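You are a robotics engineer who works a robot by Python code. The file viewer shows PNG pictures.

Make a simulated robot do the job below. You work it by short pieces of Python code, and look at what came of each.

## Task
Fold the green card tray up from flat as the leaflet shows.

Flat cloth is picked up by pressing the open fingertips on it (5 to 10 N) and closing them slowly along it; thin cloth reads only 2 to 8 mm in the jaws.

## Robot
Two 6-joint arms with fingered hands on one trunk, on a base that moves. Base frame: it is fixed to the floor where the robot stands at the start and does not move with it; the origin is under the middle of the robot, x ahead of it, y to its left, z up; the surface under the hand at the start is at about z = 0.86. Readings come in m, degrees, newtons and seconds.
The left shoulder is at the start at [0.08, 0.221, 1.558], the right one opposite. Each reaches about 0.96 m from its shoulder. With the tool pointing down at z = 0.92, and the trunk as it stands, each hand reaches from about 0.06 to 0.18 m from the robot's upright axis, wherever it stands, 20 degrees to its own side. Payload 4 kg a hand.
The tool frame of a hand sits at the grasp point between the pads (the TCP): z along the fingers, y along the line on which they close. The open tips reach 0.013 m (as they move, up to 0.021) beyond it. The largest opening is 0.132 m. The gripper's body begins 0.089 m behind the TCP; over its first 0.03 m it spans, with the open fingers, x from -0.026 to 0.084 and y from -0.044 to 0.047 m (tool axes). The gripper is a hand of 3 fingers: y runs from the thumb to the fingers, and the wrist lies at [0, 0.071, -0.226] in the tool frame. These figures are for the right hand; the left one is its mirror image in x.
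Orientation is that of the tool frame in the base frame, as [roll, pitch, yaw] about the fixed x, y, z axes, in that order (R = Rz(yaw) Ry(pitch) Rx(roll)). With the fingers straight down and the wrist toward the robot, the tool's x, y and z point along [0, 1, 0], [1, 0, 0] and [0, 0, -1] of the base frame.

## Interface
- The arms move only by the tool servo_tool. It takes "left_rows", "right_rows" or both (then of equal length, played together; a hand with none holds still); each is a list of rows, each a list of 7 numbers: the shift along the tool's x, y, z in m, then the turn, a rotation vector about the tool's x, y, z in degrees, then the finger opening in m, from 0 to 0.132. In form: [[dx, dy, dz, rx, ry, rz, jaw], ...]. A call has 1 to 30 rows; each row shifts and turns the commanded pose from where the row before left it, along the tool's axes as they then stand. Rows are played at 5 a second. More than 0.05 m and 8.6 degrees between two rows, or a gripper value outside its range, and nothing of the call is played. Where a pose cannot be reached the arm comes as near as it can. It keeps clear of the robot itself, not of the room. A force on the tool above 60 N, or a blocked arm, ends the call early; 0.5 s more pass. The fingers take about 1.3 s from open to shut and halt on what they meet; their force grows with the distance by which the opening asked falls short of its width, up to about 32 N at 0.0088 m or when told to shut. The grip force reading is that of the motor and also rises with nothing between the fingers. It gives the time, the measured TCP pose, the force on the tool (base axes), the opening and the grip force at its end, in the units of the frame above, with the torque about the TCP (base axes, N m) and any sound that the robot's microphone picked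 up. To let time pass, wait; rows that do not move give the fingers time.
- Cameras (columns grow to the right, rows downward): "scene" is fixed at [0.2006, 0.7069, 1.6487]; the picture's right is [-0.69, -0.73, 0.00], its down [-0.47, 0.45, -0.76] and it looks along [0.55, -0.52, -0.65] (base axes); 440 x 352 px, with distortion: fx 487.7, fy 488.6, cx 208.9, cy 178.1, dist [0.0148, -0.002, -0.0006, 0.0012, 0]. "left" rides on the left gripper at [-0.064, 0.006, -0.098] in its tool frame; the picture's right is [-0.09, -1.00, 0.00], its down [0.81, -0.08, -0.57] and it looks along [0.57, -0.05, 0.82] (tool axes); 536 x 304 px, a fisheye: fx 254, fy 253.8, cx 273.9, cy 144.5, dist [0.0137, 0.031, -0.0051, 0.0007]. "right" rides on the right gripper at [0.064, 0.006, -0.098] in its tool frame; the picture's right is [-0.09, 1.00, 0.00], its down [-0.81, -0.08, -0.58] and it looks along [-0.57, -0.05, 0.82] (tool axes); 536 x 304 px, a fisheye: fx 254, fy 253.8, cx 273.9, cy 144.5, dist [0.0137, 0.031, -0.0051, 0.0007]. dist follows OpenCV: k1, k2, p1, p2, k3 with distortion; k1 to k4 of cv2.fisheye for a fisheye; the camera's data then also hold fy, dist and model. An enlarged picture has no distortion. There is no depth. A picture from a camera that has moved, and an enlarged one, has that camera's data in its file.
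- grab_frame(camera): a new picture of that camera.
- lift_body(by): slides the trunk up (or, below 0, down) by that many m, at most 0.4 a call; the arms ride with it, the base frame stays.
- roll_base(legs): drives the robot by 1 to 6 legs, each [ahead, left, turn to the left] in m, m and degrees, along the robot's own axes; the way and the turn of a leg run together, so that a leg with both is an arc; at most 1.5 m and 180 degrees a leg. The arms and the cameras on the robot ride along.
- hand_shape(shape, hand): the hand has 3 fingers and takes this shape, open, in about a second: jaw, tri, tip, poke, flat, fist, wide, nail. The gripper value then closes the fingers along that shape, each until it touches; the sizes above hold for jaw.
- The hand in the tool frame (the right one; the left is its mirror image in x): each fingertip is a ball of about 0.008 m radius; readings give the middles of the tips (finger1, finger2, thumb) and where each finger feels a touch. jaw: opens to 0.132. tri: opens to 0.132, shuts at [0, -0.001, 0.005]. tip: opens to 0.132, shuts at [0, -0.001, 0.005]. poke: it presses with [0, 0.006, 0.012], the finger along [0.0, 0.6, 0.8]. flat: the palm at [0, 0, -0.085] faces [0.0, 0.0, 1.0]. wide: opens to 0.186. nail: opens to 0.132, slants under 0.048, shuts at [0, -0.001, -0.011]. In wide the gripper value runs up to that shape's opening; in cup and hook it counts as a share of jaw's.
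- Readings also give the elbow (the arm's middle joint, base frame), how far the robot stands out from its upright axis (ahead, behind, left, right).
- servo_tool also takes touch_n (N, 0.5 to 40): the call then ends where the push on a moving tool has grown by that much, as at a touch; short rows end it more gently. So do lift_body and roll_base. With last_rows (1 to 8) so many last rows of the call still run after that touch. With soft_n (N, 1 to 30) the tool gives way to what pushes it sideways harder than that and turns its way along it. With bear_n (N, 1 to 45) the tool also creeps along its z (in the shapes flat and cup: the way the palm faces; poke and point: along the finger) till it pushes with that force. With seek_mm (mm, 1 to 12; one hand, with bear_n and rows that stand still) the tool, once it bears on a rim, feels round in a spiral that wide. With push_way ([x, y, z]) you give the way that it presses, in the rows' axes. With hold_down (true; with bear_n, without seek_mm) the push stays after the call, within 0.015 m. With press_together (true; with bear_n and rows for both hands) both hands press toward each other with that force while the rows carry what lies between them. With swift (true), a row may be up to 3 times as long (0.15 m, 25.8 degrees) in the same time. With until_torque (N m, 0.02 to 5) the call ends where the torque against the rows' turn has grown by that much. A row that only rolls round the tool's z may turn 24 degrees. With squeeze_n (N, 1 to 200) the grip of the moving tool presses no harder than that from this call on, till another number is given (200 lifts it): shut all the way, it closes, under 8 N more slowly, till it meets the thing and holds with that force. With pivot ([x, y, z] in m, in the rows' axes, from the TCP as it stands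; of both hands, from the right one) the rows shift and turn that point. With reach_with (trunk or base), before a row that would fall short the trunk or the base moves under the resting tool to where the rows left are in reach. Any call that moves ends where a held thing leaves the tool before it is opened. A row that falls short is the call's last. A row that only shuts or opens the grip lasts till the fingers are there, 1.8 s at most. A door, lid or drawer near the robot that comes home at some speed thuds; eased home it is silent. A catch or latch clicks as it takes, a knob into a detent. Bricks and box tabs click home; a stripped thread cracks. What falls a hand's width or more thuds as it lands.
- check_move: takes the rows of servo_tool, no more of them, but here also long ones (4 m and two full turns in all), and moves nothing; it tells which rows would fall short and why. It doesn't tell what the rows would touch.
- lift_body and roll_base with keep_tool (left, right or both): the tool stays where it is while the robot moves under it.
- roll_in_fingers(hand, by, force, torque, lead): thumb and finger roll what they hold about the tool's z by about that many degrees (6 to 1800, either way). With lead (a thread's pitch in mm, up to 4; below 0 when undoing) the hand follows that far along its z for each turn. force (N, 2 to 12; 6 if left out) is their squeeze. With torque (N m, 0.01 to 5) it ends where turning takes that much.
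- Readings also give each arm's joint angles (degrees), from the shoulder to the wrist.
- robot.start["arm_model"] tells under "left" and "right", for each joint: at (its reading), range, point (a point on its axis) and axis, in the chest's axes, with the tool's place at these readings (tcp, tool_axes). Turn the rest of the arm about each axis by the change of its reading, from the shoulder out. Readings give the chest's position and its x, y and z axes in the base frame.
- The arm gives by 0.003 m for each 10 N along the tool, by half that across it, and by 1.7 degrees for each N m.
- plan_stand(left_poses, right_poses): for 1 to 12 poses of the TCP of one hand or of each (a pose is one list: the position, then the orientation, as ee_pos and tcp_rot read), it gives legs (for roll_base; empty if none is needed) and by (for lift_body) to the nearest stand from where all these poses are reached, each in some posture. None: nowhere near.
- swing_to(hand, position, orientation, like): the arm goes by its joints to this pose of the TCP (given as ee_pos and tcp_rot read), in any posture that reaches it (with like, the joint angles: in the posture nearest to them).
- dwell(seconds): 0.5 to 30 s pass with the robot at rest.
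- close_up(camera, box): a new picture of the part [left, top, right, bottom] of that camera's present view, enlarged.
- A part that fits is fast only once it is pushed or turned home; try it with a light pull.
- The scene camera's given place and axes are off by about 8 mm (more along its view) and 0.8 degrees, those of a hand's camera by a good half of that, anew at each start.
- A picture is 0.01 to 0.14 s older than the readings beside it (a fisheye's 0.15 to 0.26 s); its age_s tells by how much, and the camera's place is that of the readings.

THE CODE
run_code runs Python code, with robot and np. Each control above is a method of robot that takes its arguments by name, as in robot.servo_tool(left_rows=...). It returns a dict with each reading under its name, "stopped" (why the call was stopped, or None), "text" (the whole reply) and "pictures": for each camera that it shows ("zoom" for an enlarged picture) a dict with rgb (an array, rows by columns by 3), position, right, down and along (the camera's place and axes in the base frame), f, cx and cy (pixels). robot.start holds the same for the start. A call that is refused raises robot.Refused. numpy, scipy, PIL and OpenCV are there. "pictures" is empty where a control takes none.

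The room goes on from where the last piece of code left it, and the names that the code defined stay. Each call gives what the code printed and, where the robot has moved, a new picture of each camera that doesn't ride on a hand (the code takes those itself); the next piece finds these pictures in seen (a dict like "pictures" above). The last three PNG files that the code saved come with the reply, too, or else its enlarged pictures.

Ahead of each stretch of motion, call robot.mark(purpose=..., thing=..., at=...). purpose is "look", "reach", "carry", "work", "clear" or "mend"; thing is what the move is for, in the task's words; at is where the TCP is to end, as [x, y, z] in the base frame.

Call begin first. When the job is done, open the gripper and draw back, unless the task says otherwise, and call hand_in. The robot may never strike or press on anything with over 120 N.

Request:
begin()

```text
The code runs in /workdir/runs/start0.
time_s: 0.0
left_ee_pos: [0.6, 0.221, 0.9419]
left_tcp_rot: [180.0, 0.0, 90.0]
left_contact_force: [-0.1, -0.4, 1.0]
left_moment: [0.01, -0.04, -0.02]
left_width: 0.1319
left_finger_force: 0.0
left_shape: jaw
left_fingertips: [[-0.0118, 0.0739, 0.0054], [0.0119, 0.0742, 0.0049], [-0.0003, -0.0748, 0.0044]]
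left_joint angles: [0.0, 38.6, 0.0, 37.6, 0.0, -115.9, 0.0]
left_elbow: [0.3451, 0.2184, 1.2871]
right_ee_pos: [0.6, -0.221, 0.942]
right_tcp_rot: [-179.9, 0.0, 90.0]
right_contact_force: [-0.4, -0.7, 0.8]
right_moment: [-0.02, -0.02, -0.01]
right_width: 0.1317
right_finger_force: 0.0
right_shape: jaw
right_fingertips: [[0.0122, 0.0744, 0.0043], [-0.0121, 0.0738, 0.0053], [-0.0003, -0.0749, 0.0042]]
right_joint angles: [0.0, 38.8, 0.0, 37.3, 0.0, -115.9, 0.0]
right_elbow: [0.341, -0.2232, 1.2891]
trunk travel left (down, up): [-0.811, 0.029]
robot x, y, heading: [-0.001, 0.0042, 0.1]
stands out: [0.726, 0.29, 0.293, 0.293]
chest position: [0.0052, 0.0001, 1.5586]
chest axes: [[1.0, 0.0, -0.0036], [0.0, 1.0, 0.0], [0.0036, 0.0, 1.0]]
at 0 s; pictures: scene
```

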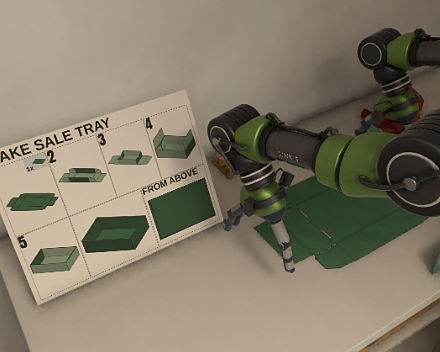

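```python
from PIL import Image
import cv2, json
print(robot.start.keys())
print(robot.start['arm_model'])
def save(p,name,s=1):
    im=Image.fromarray(np.asarray(p['rgb']).astype(np.uint8))
    if s!=1: im=im.resize((int(im.width*s),int(im.height*s)),Image.LANCZOS)
    im.save(name)
z=robot.close_up(camera='scene',box=[0,85,230,310])
print(z['text'])
save(z['pictures']['zoom'],'leaf.png')
L0=robot.grab_frame(camera='left')['pictures']['left']
R0=robot.grab_frame(camera='right')['pictures']['right']
save(L0,'l0.png',2);save(R0,'r0.png',2)
print({k:v for k,v in L0.items() if k!='rgb'})
print({k:v for k,v in R0.items() if k!='rgb'})
```

```text
dict_keys(['stopped', 'text', 'time_s', 'left_ee_pos', 'left_tcp_rot', 'left_contact_force', 'left_moment', 'left_width', 'left_finger_force', 'left_shape', 'left_fingertips', 'left_joint angles', 'left_elbow', 'right_ee_pos', 'right_tcp_rot', 'right_contact_force', 'right_moment', 'right_width', 'right_finger_force', 'right_shape', 'right_fingertips', 'right_joint angles', 'right_elbow', 'trunk travel left (down, up)', 'robot x, y, heading', 'stands out', 'chest position', 'chest axes', 'pictures', 'arm_model'])
{'left': {'at': [0.01, 38.59, 0.0, 37.59, 0.01, -115.94, 0.0], 'range': [[-107.0, 107.0], [-66.0, 124.0], [0.0, 0.0], [2.0, 147.0], [-164.0, 164.0], [-115.0, 115.0], [-172.0, 172.0]], 'point': [[0.074, 0.2208, 0.104], [0.0744, 0.2208, 0.0004], [0.1449, 0.2208, -0.0873], [0.3389, 0.2209, -0.2681], [0.4364, 0.2209, -0.3307], [0.6624, 0.2209, -0.3854], [0.6178, 0.2209, -0.4394]], 'axis': [[-0.0036, 0.0, 1.0], [0.0002, -1.0, 0.0], [0.0, 0.0, 0.0], [0.0002, -1.0, 0.0], [-0.9719, -0.0002, 0.2353], [0.0002, -1.0, 0.0001], [0.6367, 0.0003, 0.7711]], 'slides': [False, False, False, False, False, False, False], 'tcp': [0.5935, 0.2209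, -0.6116], 'tool_axes': [[-0.0003, 1.0, -0.0001], [1.0, 0.0003, 0.0079], [0.0079, -0.0001, -1.0]]}, 'right': {'at': [0.0, 38.76, 0.0, 37.32, 0.0, -115.94, 0.0], 'range': [[-107.0, 107.0], [-66.0, 124.0], [0.0, 0.0], [2.0, 147.0], [-164.0, 164.0], [-115.0, 115.0], [-172.0, 172.0]], 'point': [[0.074, -0.2208, 0.104], [0.0744, -0.2208, 0.0004], [0.1452, -0.2208, -0.0871], [0.3397, -0.2208, -0.2673], [0.437, -0.2208, -0.3301], [0.663, -0.2208, -0.3853], [0.6183, -0.2208, -0.4392]], 'axis': [[0.0036, 0.0, -1.0], [0.0, -1.0, 0.0], [0.0, 0.0, 0.0], [0.0, -1.0, 0.0], [0.9715, 0.0, -0.2372], [0.0, -1.0, 0.0], [-0.6382, 0.0, -0.7699]], 'slides': [False, False, False, False, False, False, False], 'tcp': [0.5936, -0.2208, -0.6113], 'tool_axes': [[0.0, 1.0, 0.0], [1.0, 0.0, 0.0059], [0.0059, 0.0, -1.0]]}}
1.56 times; it has an f, cx and cy of its own
{'position': array([0.6062, 0.156 , 1.0412]), 'right': array([-0.9957, -0.0931, -0.0019]), 'down': array([-0.0773,  0.8146,  0.5749]), 'along': array([-0.0519,  0.5726, -0.8183]), 'f': 254.0, 'cx': 273.9, 'cy': 144.5, 'fy': 253.8, 'dist': array([ 0.0137,  0.031 , -0.0051,  0.0007]), 'model': 'fisheye', 'age_s': 0.184}
{'position': array([ 0.6073, -0.1577,  1.0399]), 'right': array([ 9.957e-01, -9.220e-02, -5.000e-04]), 'down': array([-0.0751, -0.8147,  0.5749]), 'along': array([-0.0534, -0.5725, -0.8182]), 'f': 254.0, 'cx': 273.9, 'cy': 144.5, 'fy': 253.8, 'dist': array([ 0.0137,  0.031 , -0.0051,  0.0007]), 'model': 'fisheye', 'age_s': 0.197}
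at 0 s; pictures: leaf.png, l0.png, r0.png
```

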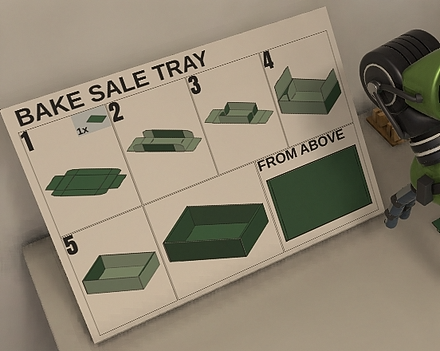

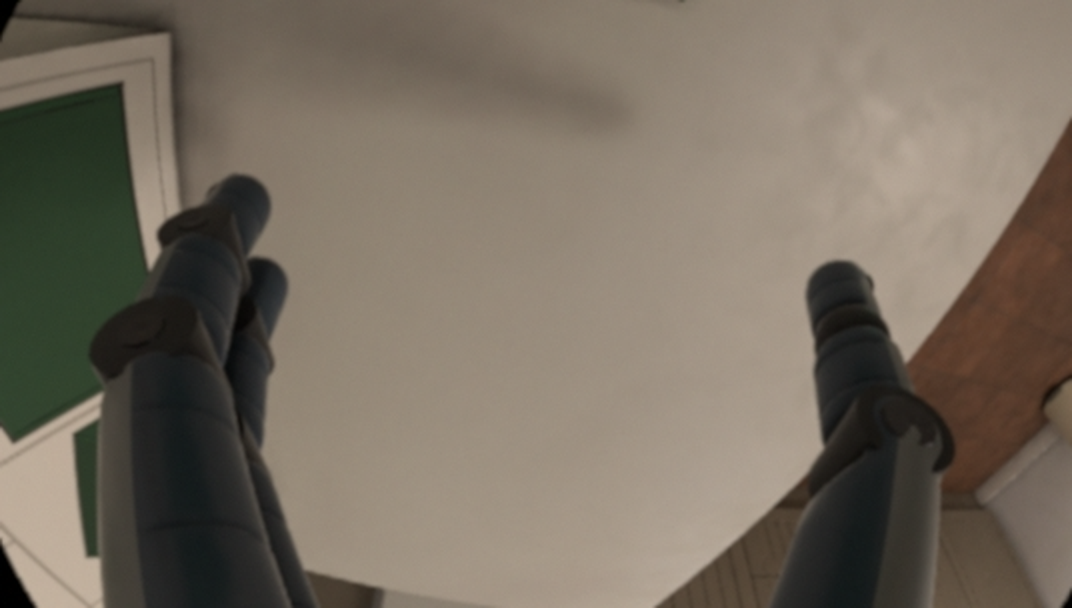

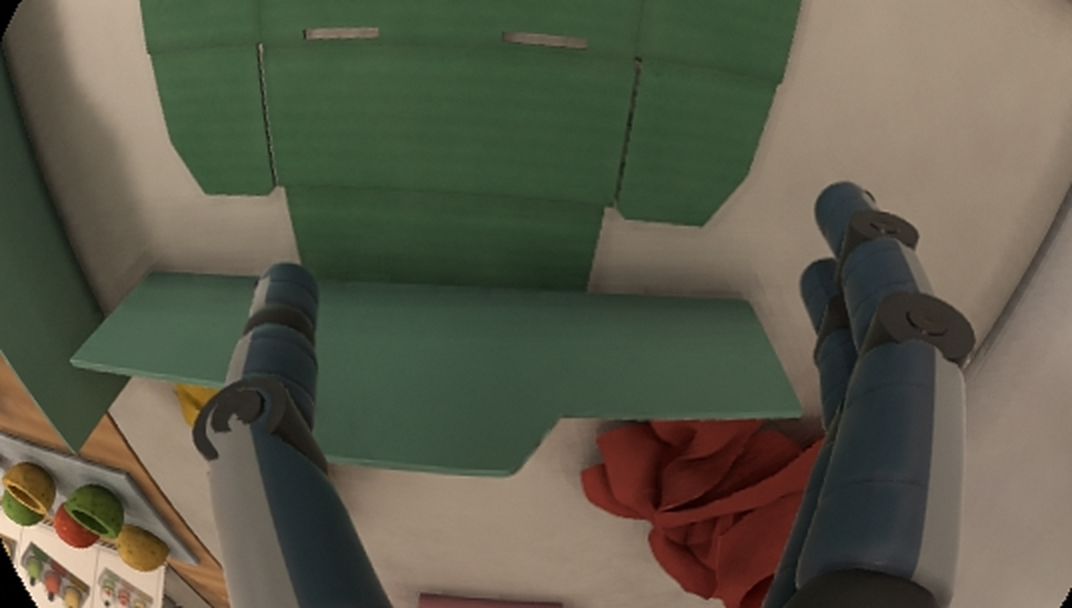

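```python
ims=[]
for b in ([0,150,75,215],[45,140,120,205],[90,125,165,190],[135,105,210,170],[15,220,90,285],[75,195,165,270]):
    z=robot.close_up(camera='scene',box=b)['pictures']['zoom']
    ims.append(Image.fromarray(z['rgb'].astype(np.uint8)))
    print(ims[-1].size)
W=Image.new('RGB',(3*440,2*380))
for i,im in enumerate(ims): W.paste(im,((i%3)*440,(i//3)*380))
W.save('steps.png')
z=robot.close_up(camera='scene',box=[240,130,440,290])['pictures']['zoom']
save(z,'card.png',2)
S0=robot.grab_frame(camera='scene')['pictures']['scene']
save(S0,'s0.png',2.5)
```

```text
(440, 351)
(440, 351)
(440, 351)
(440, 351)
(440, 351)
(440, 351)
at 0 s; pictures: steps.png, card.png, s0.png
```

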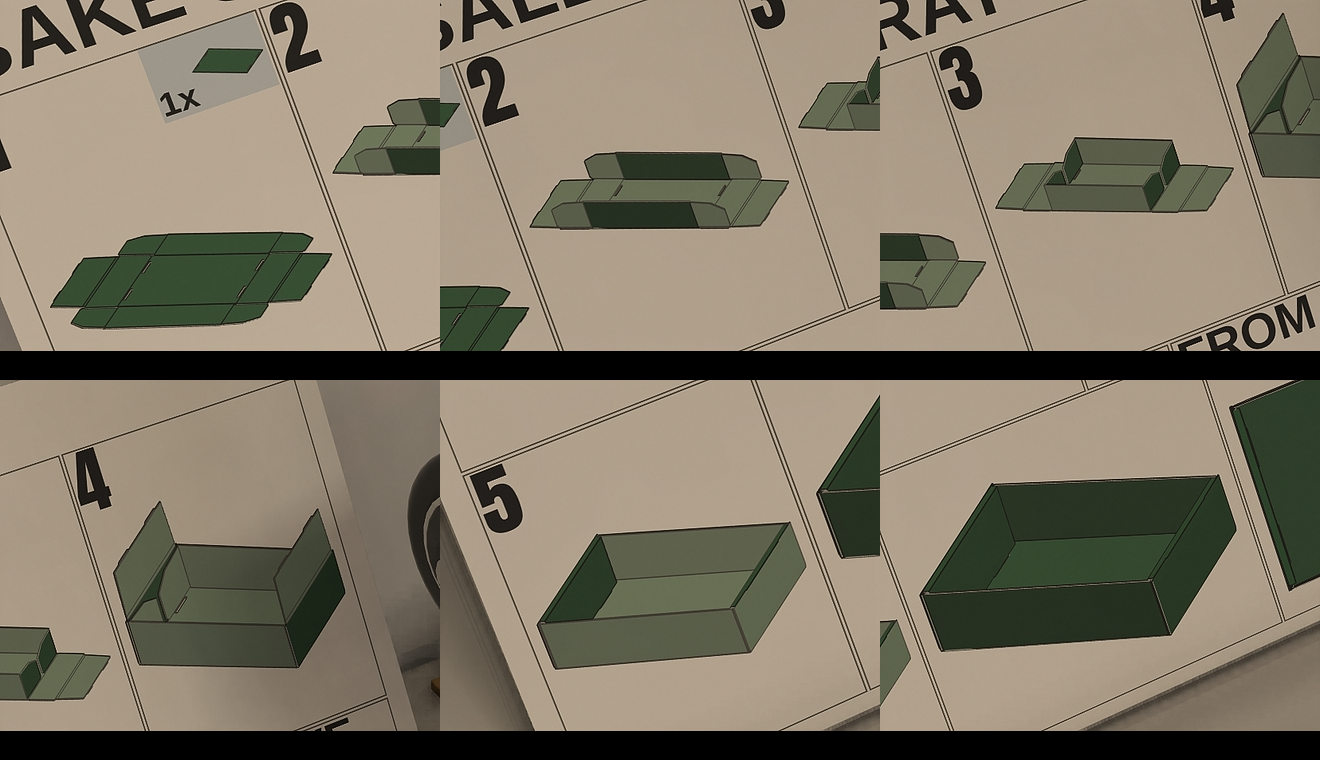

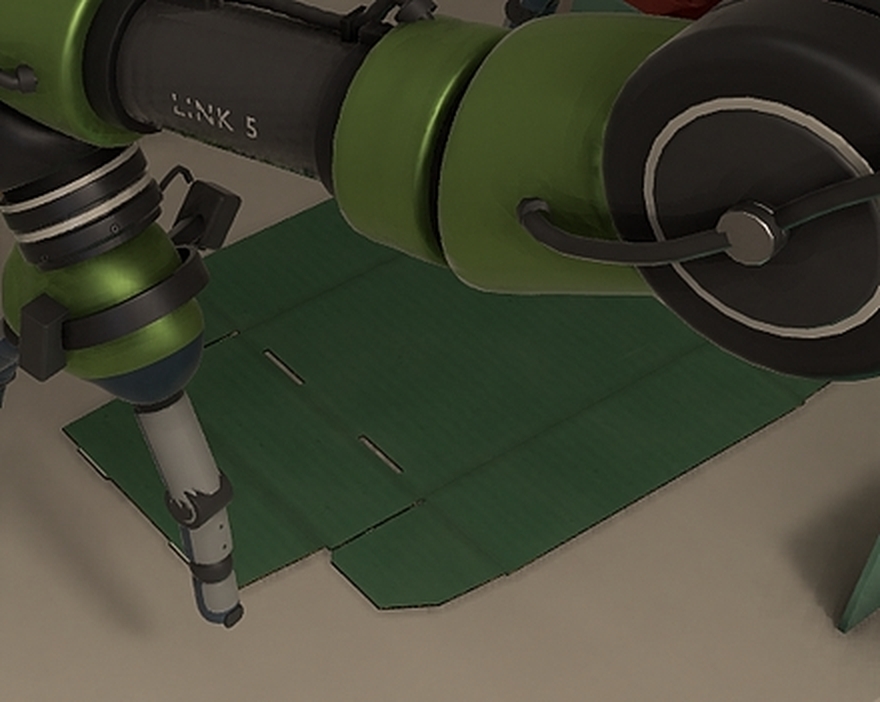

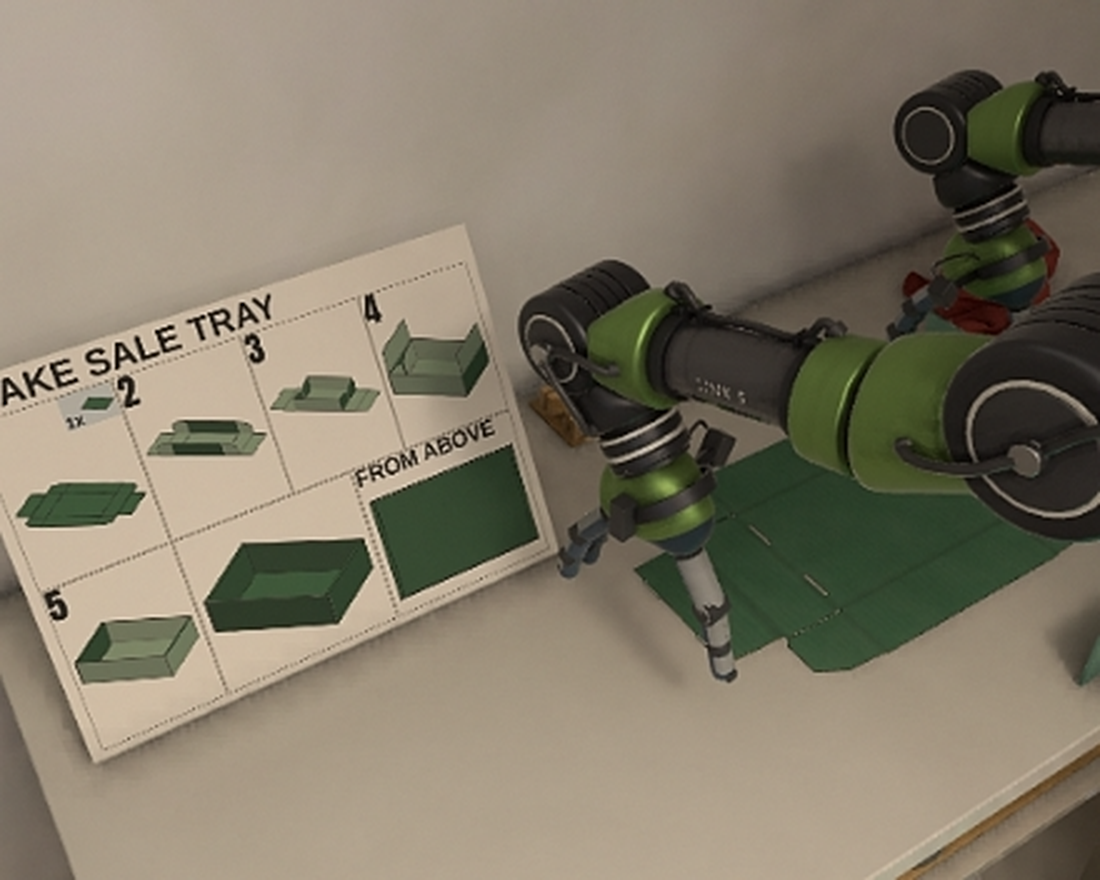

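```python
from scipy.spatial.transform import Rotation as Rot
def proj(p,X):
    X=np.atleast_2d(np.asarray(X,float))
    d=X-np.asarray(p['position'])
    x=d@np.asarray(p['right']);y=d@np.asarray(p['down']);z=d@np.asarray(p['along'])
    fx=p['f'];fy=p.get('fy',fx)
    if p.get('model')=='fisheye':
        r=np.hypot(x,y)+1e-12;th=np.arctan2(r,z);k=p['dist']
        td=th*(1+k[0]*th**2+k[1]*th**4+k[2]*th**6+k[3]*th**8)
        return np.c_[p['cx']+fx*td*x/r,p['cy']+fy*td*y/r]
    zz=np.where(z>1e-3,z,1e-3)
    a=x/zz;b=y/zz
    if p.get('dist') is not None and len(p['dist'])==5:
        k1,k2,p1,p2,k3=p['dist'];r2=a*a+b*b;c=1+k1*r2+k2*r2**2+k3*r2**3
        a,b=a*c+2*p1*a*b+p2*(r2+2*a*a),b*c+p1*(r2+2*b*b)+2*p2*a*b
    return np.c_[p['cx']+fx*a,p['cy']+fy*b]
def ray(p,u,v):
    fx=p['f'];fy=p.get('fy',fx)
    a=(u-p['cx'])/fx;b=(v-p['cy'])/fy
    if p.get('model')=='fisheye':
        td=np.hypot(a,b)+1e-12;th=td;k=p['dist']
        for i in range(30): th=td/(1+k[0]*th**2+k[1]*th**4+k[2]*th**6+k[3]*th**8)
        x,y,z=np.sin(th)*a/td,np.sin(th)*b/td,np.cos(th)
    else:
        if p.get('dist') is not None and len(p['dist'])==5:
            q=cv2.undistortPoints(np.array([[[a,b]]]),np.eye(3),np.array(p['dist']))[0,0];a,b=q
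        x,y,z=a,b,1
    d=x*np.asarray(p['right'])+y*np.asarray(p['down'])+z*np.asarray(p['along'])
    return d/np.linalg.norm(d)
def hit(p,u,v,z=0.86):
    d=ray(p,u,v);o=np.asarray(p['position']);return o+d*(z-o[2])/d[2]
def tri(obs):
    A=np.zeros((3,3));b=np.zeros(3)
    for p,u,v in obs:
        d=ray(p,u,v);M=np.eye(3)-np.outer(d,d);A+=M;b+=M@np.asarray(p['position'])
    X=np.linalg.solve(A,b)
    return X,[np.round(proj(p,X)[0]-[u,v],1) for p,u,v in obs]
def top(p,z=0.86,xr=(0.35,0.85),yr=(-0.4,0.35),res=0.0007,grid=0.05,name=None,gain=1.3):
    xs=np.arange(xr[1],xr[0],-res);ys=np.arange(yr[1],yr[0],-res)
    Y,X=np.meshgrid(ys,xs)
    uv=proj(p,np.c_[X.ravel(),Y.ravel(),np.full(X.size,z)]).astype(np.float32)
    im=cv2.remap(np.asarray(p['rgb']).astype(np.uint8),uv[:,0].reshape(X.shape),uv[:,1].reshape(X.shape),cv2.INTER_CUBIC)
    im=np.clip(im*gain,0,255).astype(np.uint8).copy()
    if grid:
        for x in np.arange(np.ceil(xr[0]/grid)*grid,xr[1],grid):
            r=int(round((xr[1]-x)/res));cv2.line(im,(0,r),(12,r),(255,255,0),1);cv2.putText(im,'%.2f'%x,(14,r+4),0,0.4,(255,255,0),1)
            for y in np.arange(np.ceil(yr[0]/grid)*grid,yr[1],grid):
                c=int(round((yr[1]-y)/res));cv2.drawMarker(im,(c,r),(255,255,0),cv2.MARKER_CROSS,6,1)
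        for y in np.arange(np.ceil(yr[0]/grid)*grid,yr[1],grid):
            c=int(round((yr[1]-y)/res));cv2.putText(im,'%.2f'%y,(c-15,12),0,0.4,(255,255,0),1)
    if name: Image.fromarray(im).save(name)
    return im
print({k:v for k,v in S0.items() if k!='rgb'})
ZC=z
print({k:v for k,v in ZC.items() if k!='rgb'})
top(ZC,name='t1.png');top(R0,name='t2.png');top(S0,xr=(0.2,1.1),yr=(-0.7,0.8),res=0.0014,grid=0.1,name='t3.png');
```

```text
{'position': array([0.2006, 0.7069, 1.6487]), 'right': array([-0.6861, -0.7275,  0.    ]), 'down': array([-0.4736,  0.4467, -0.7591]), 'along': array([ 0.5522, -0.5208, -0.651 ]), 'f': 487.7, 'cx': 208.9, 'cy': 178.1, 'fy': 488.6, 'dist': array([ 0.0148, -0.002 , -0.0006,  0.0012,  0.    ]), 'model': 'radial', 'age_s': 0.038}
{'position': array([0.2006, 0.7069, 1.6487]), 'right': array([-0.6861, -0.7275,  0.    ]), 'down': array([-0.4736,  0.4467, -0.7591]), 'along': array([ 0.5522, -0.5208, -0.651 ]), 'f': 1071.7, 'cx': -66.9, 'cy': 105.4, 'age_s': 0.038}
at 0 s; pictures: t1.png, t2.png, t3.png
```

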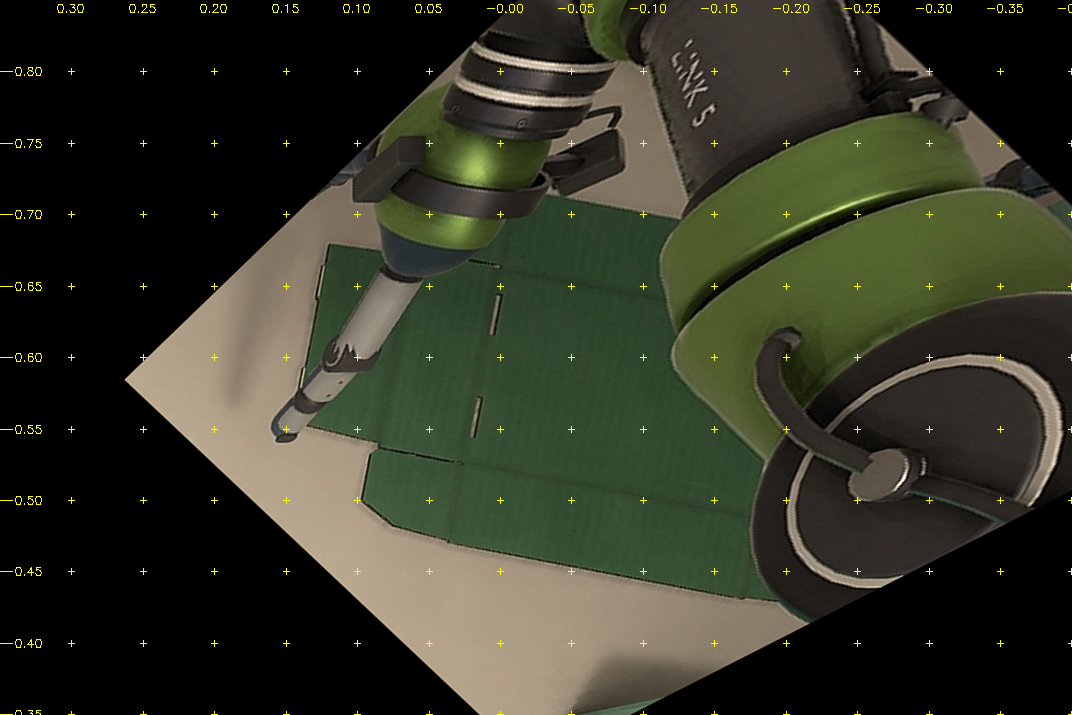

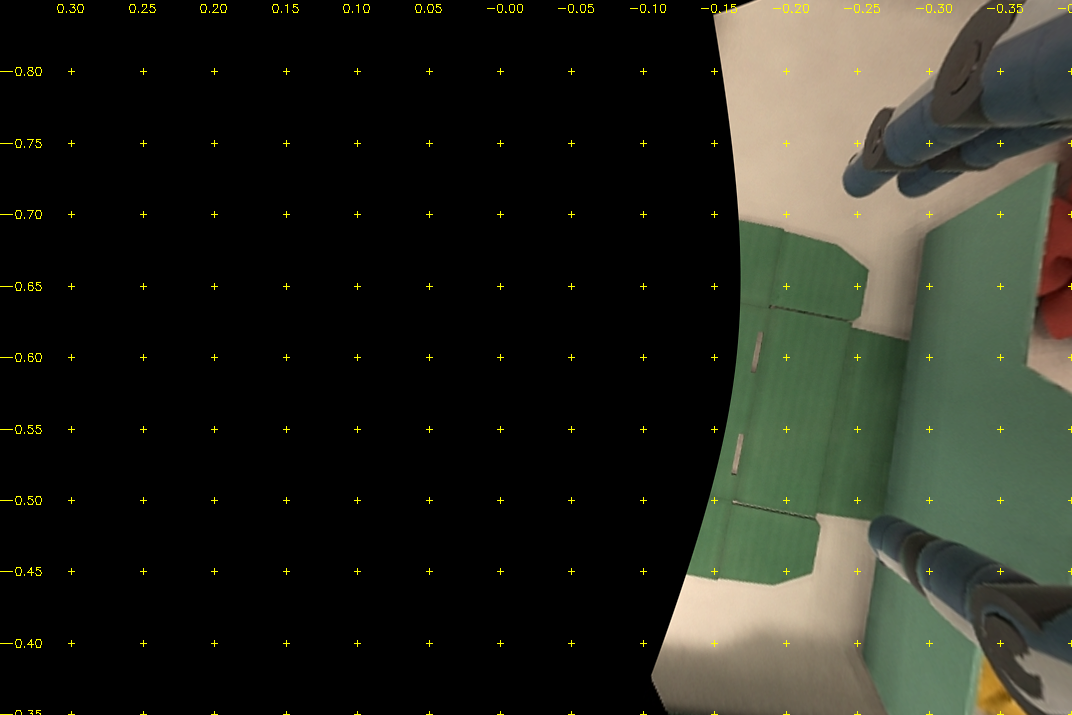

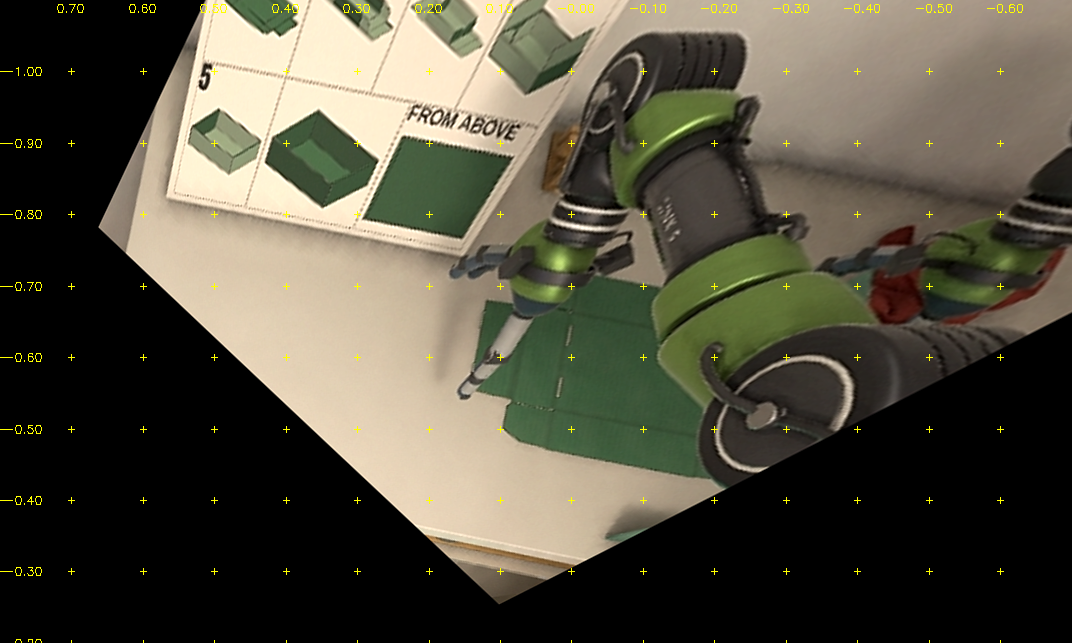

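```python
a=robot.close_up(camera='right',box=[0,0,268,304])['pictures']['zoom'];save(a,'a.png',2)
b=robot.close_up(camera='right',box=[200,60,470,304])['pictures']['zoom'];save(b,'b.png',2)
c=robot.close_up(camera='scene',box=[330,60,440,160])['pictures']['zoom']
d=robot.close_up(camera='scene',box=[350,210,440,352])['pictures']['zoom']
W=Image.new('RGB',(880,352));W.paste(Image.fromarray(c['rgb'].astype(np.uint8)),(0,0));W.paste(Image.fromarray(d['rgb'].astype(np.uint8)),(440,0));W.resize((1320,528)).save('c.png')
```

```text
at 0 s; pictures: a.png, b.png, c.png
```

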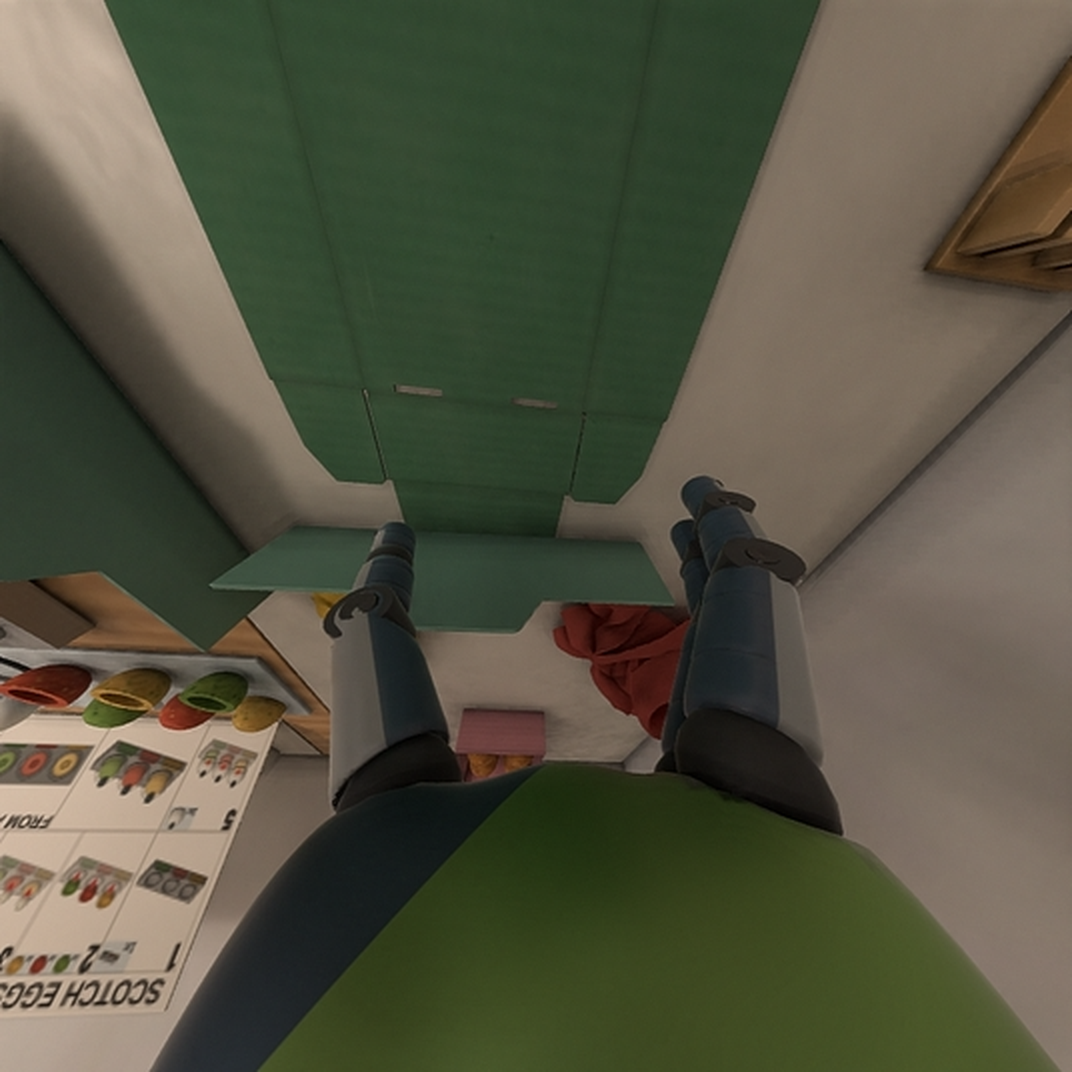

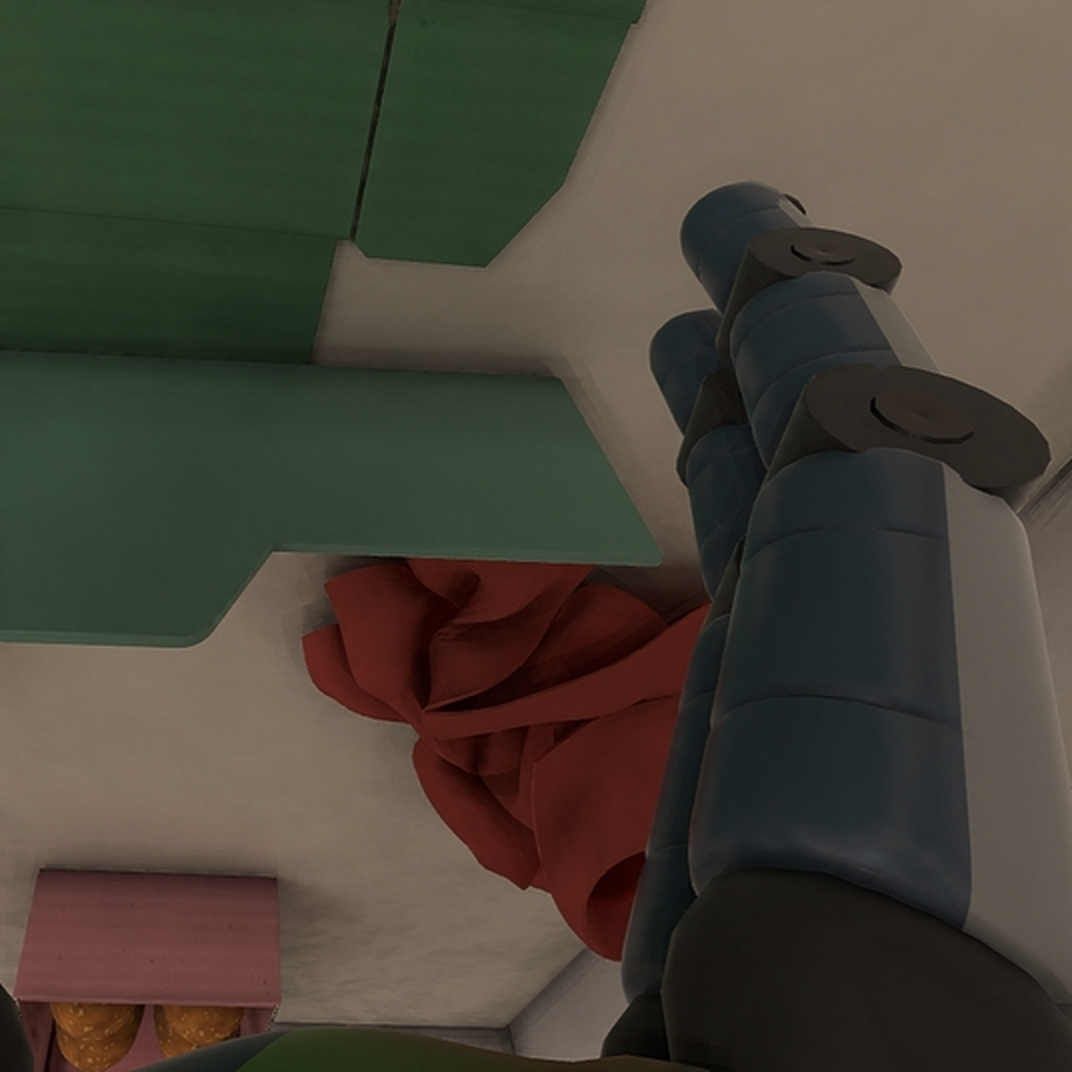

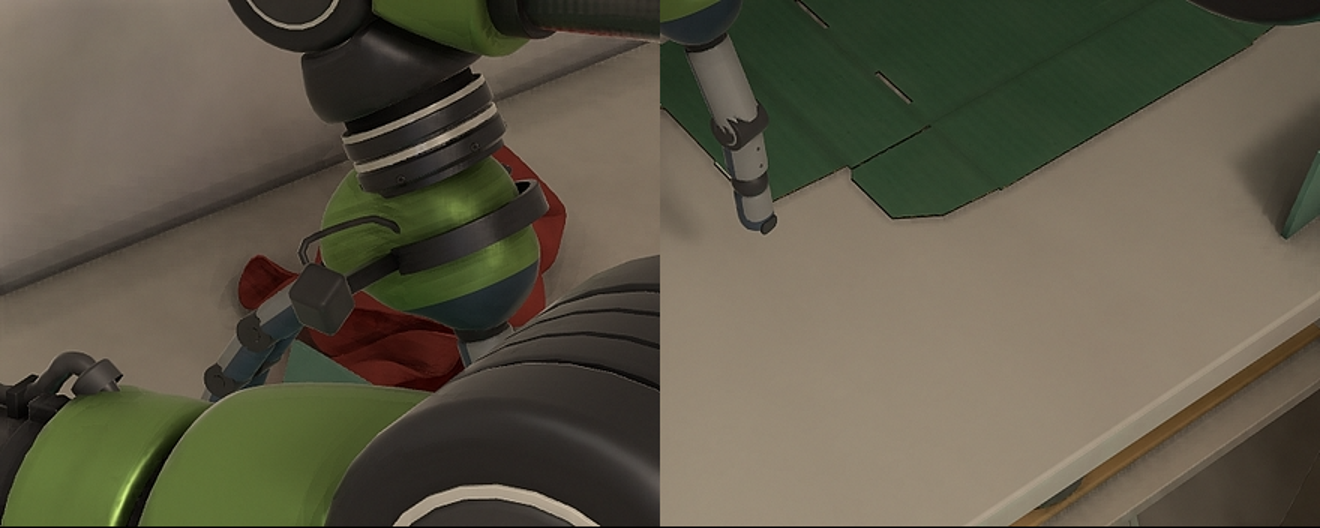

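```python
print({k:v for k,v in a.items() if k!='rgb'})
RA=a;RB=b
P1=hit(R0,150/2,272/2);P2=hit(R0,750/2,300/2);print(P1,P2)
def hitplane(p,u,v,P,n):
    d=ray(p,u,v);o=np.asarray(p['position']);return o+d*((P-o)@n)/(d@n)
n=np.cross(P2-P1,[0,0,1]);n/=np.linalg.norm(n)
for u,v in [(72,362),(800,415),(560,418),(515,473),(330,462)]:
    print(hitplane(R0,u/2,v/2,P1,n).round(3))
Q1=hit(RA,0,240/2);Q2=hit(RA,248/2,550/2);print(Q1,Q2)
n2=np.cross(Q2-Q1,[0,0,1]);n2/=np.linalg.norm(n2)
for u,v in [(0,582),(103,572),(205,648),(265,595)]:
    print(hitplane(RA,u/2,v/2,Q1,n2).round(3))
LA=robot.close_up(camera='left',box=[0,0,536,304])['pictures']['zoom'];save(LA,'la.png',2)
print({k:v for k,v in LA.items() if k!='rgb'})
top(RA,name='t2.png',xr=(0.25,0.9),yr=(-0.45,0.3),res=0.0007);
RC=robot.close_up(camera='right',box=[0,0,130,150])['pictures']['zoom'];save(RC,'rc.png',2)
```

```text
{'position': array([ 0.6073, -0.1577,  1.0399]), 'right': array([ 9.957e-01, -9.220e-02, -5.000e-04]), 'down': array([-0.0751, -0.8147,  0.5749]), 'along': array([-0.0534, -0.5725, -0.8182]), 'f': 125.0, 'cx': 267.8, 'cy': 267.8, 'age_s': 0.197}
[ 0.39037761 -0.2537814   0.86      ] [ 0.68822961 -0.2983831   0.86      ]
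[ 0.394 -0.254  0.929]
[ 0.686 -0.298  0.931]
[ 0.599 -0.285  0.931]
[ 0.586 -0.283  0.954]
[ 0.53  -0.275  0.956]
[ 0.35518249 -0.08699298  0.86      ] [ 0.33139306 -0.27542109  0.86      ]
[ 0.338 -0.222  0.953]
[ 0.336 -0.238  0.929]
[ 0.326 -0.322  0.928]
[ 0.326 -0.321  0.873]
{'position': array([0.6062, 0.156 , 1.0412]), 'right': array([-0.9957, -0.0931, -0.0019]), 'down': array([-0.0773,  0.8146,  0.5749]), 'along': array([-0.0519,  0.5726, -0.8183]), 'f': 125.0, 'cx': 267.8, 'cy': 267.8, 'age_s': 0.184}
at 0 s; pictures: la.png, t2.png, rc.png
```

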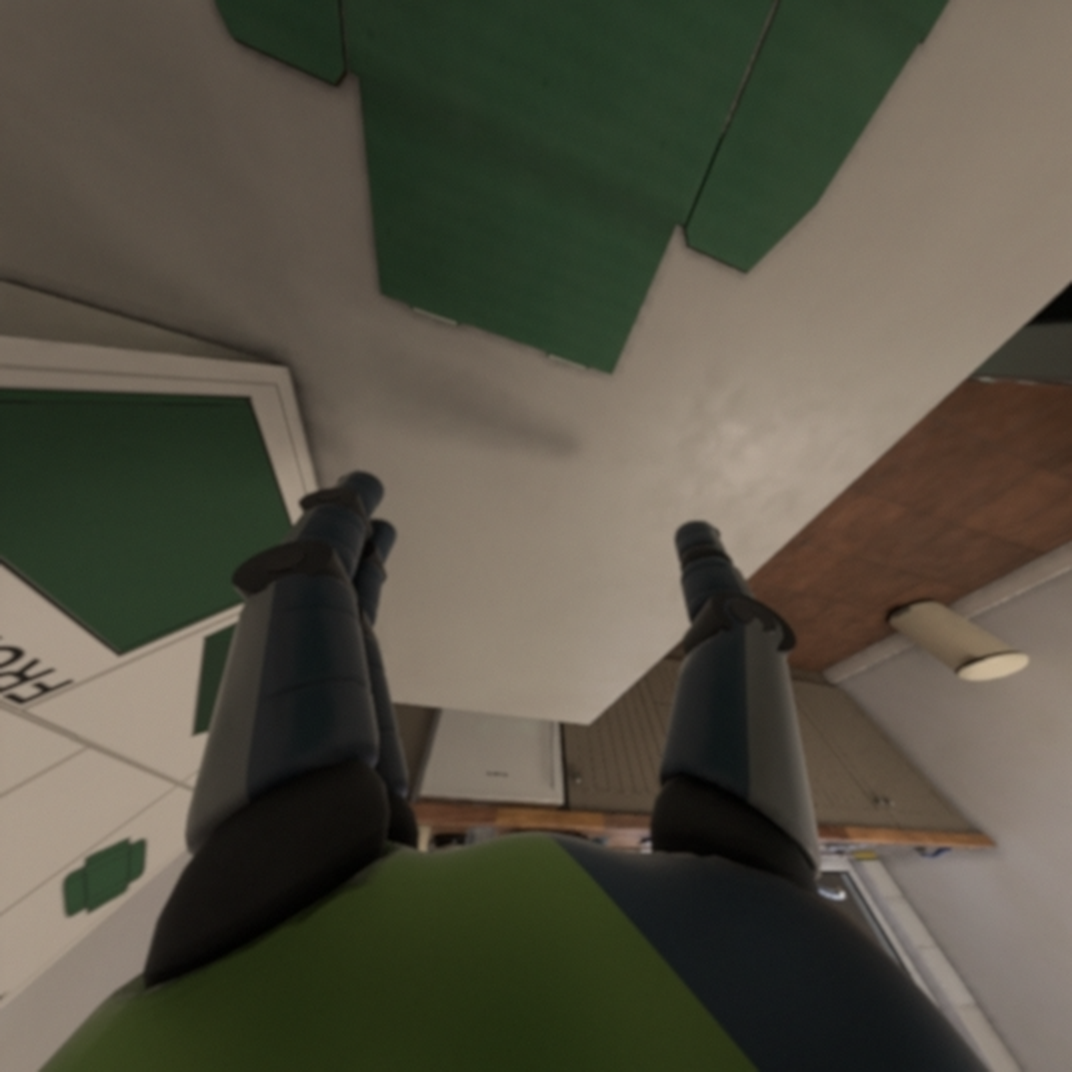

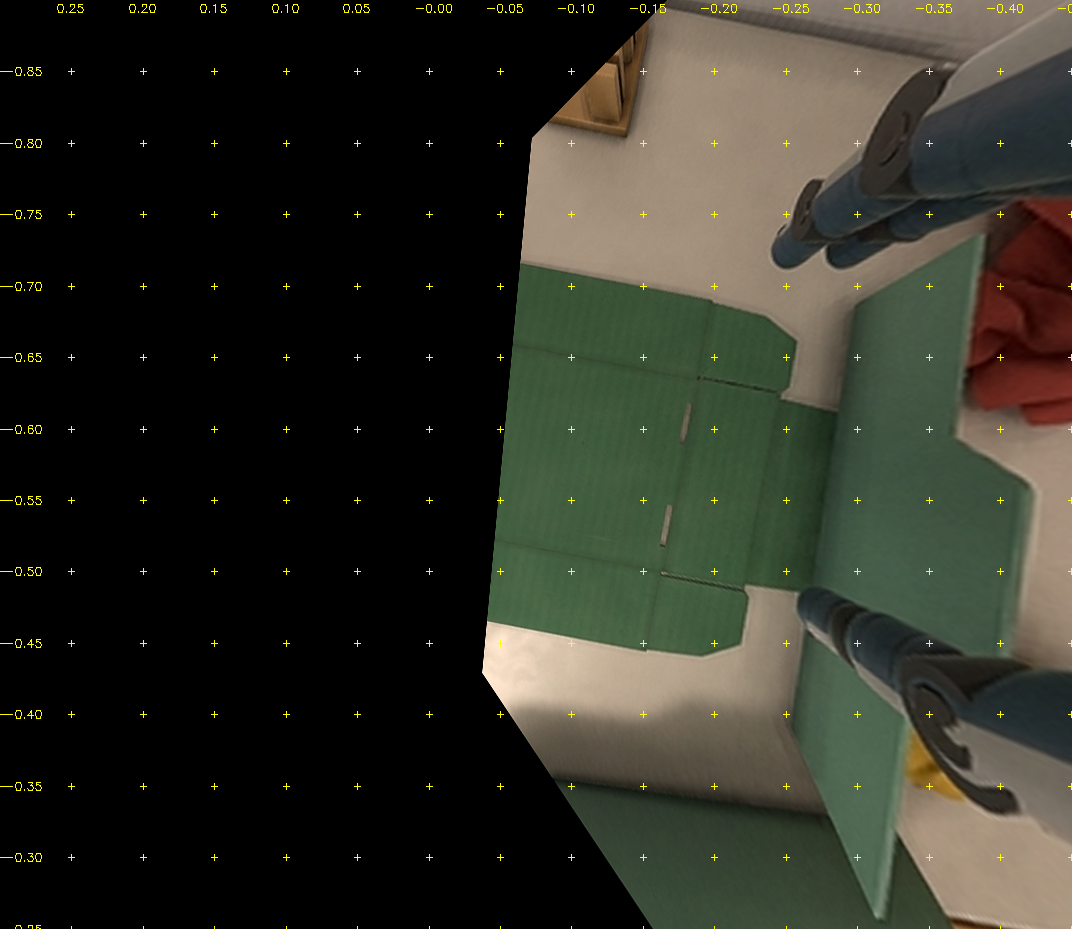

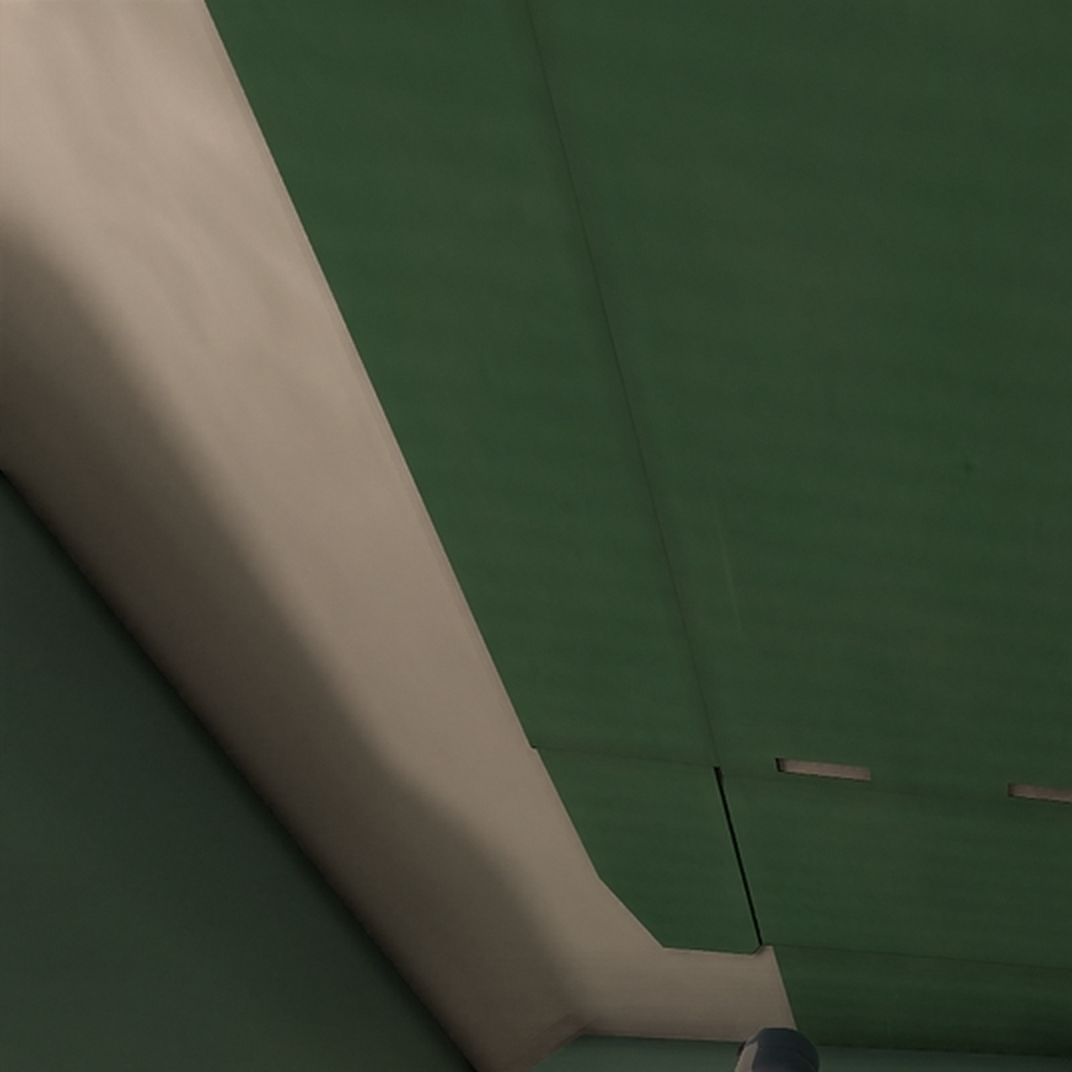

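```python
print(tri([(c,296/1.5,340/1.5),(RB,662/2,558/2)]))
print(hit(d,(1287-660)/1.5,237/1.5))
top(LA,name='t1.png',xr=(0.4,0.8),yr=(-0.05,0.3),res=0.0004);
e=robot.close_up(camera='right',box=[130,70,330,170])['pictures']['zoom'];save(e,'e.png',2)
f=robot.close_up(camera='right',box=[270,110,400,170])['pictures']['zoom'];save(f,'f.png',2)
```

```text
(array([ 0.57116032, -0.09489994,  1.08850649]), [array([-0.3, -1.5]), array([-15624.5,  -7663.7])])
[ 0.34470133 -0.04827259  0.86      ]
at 0 s; pictures: t1.png, e.png, f.png
```

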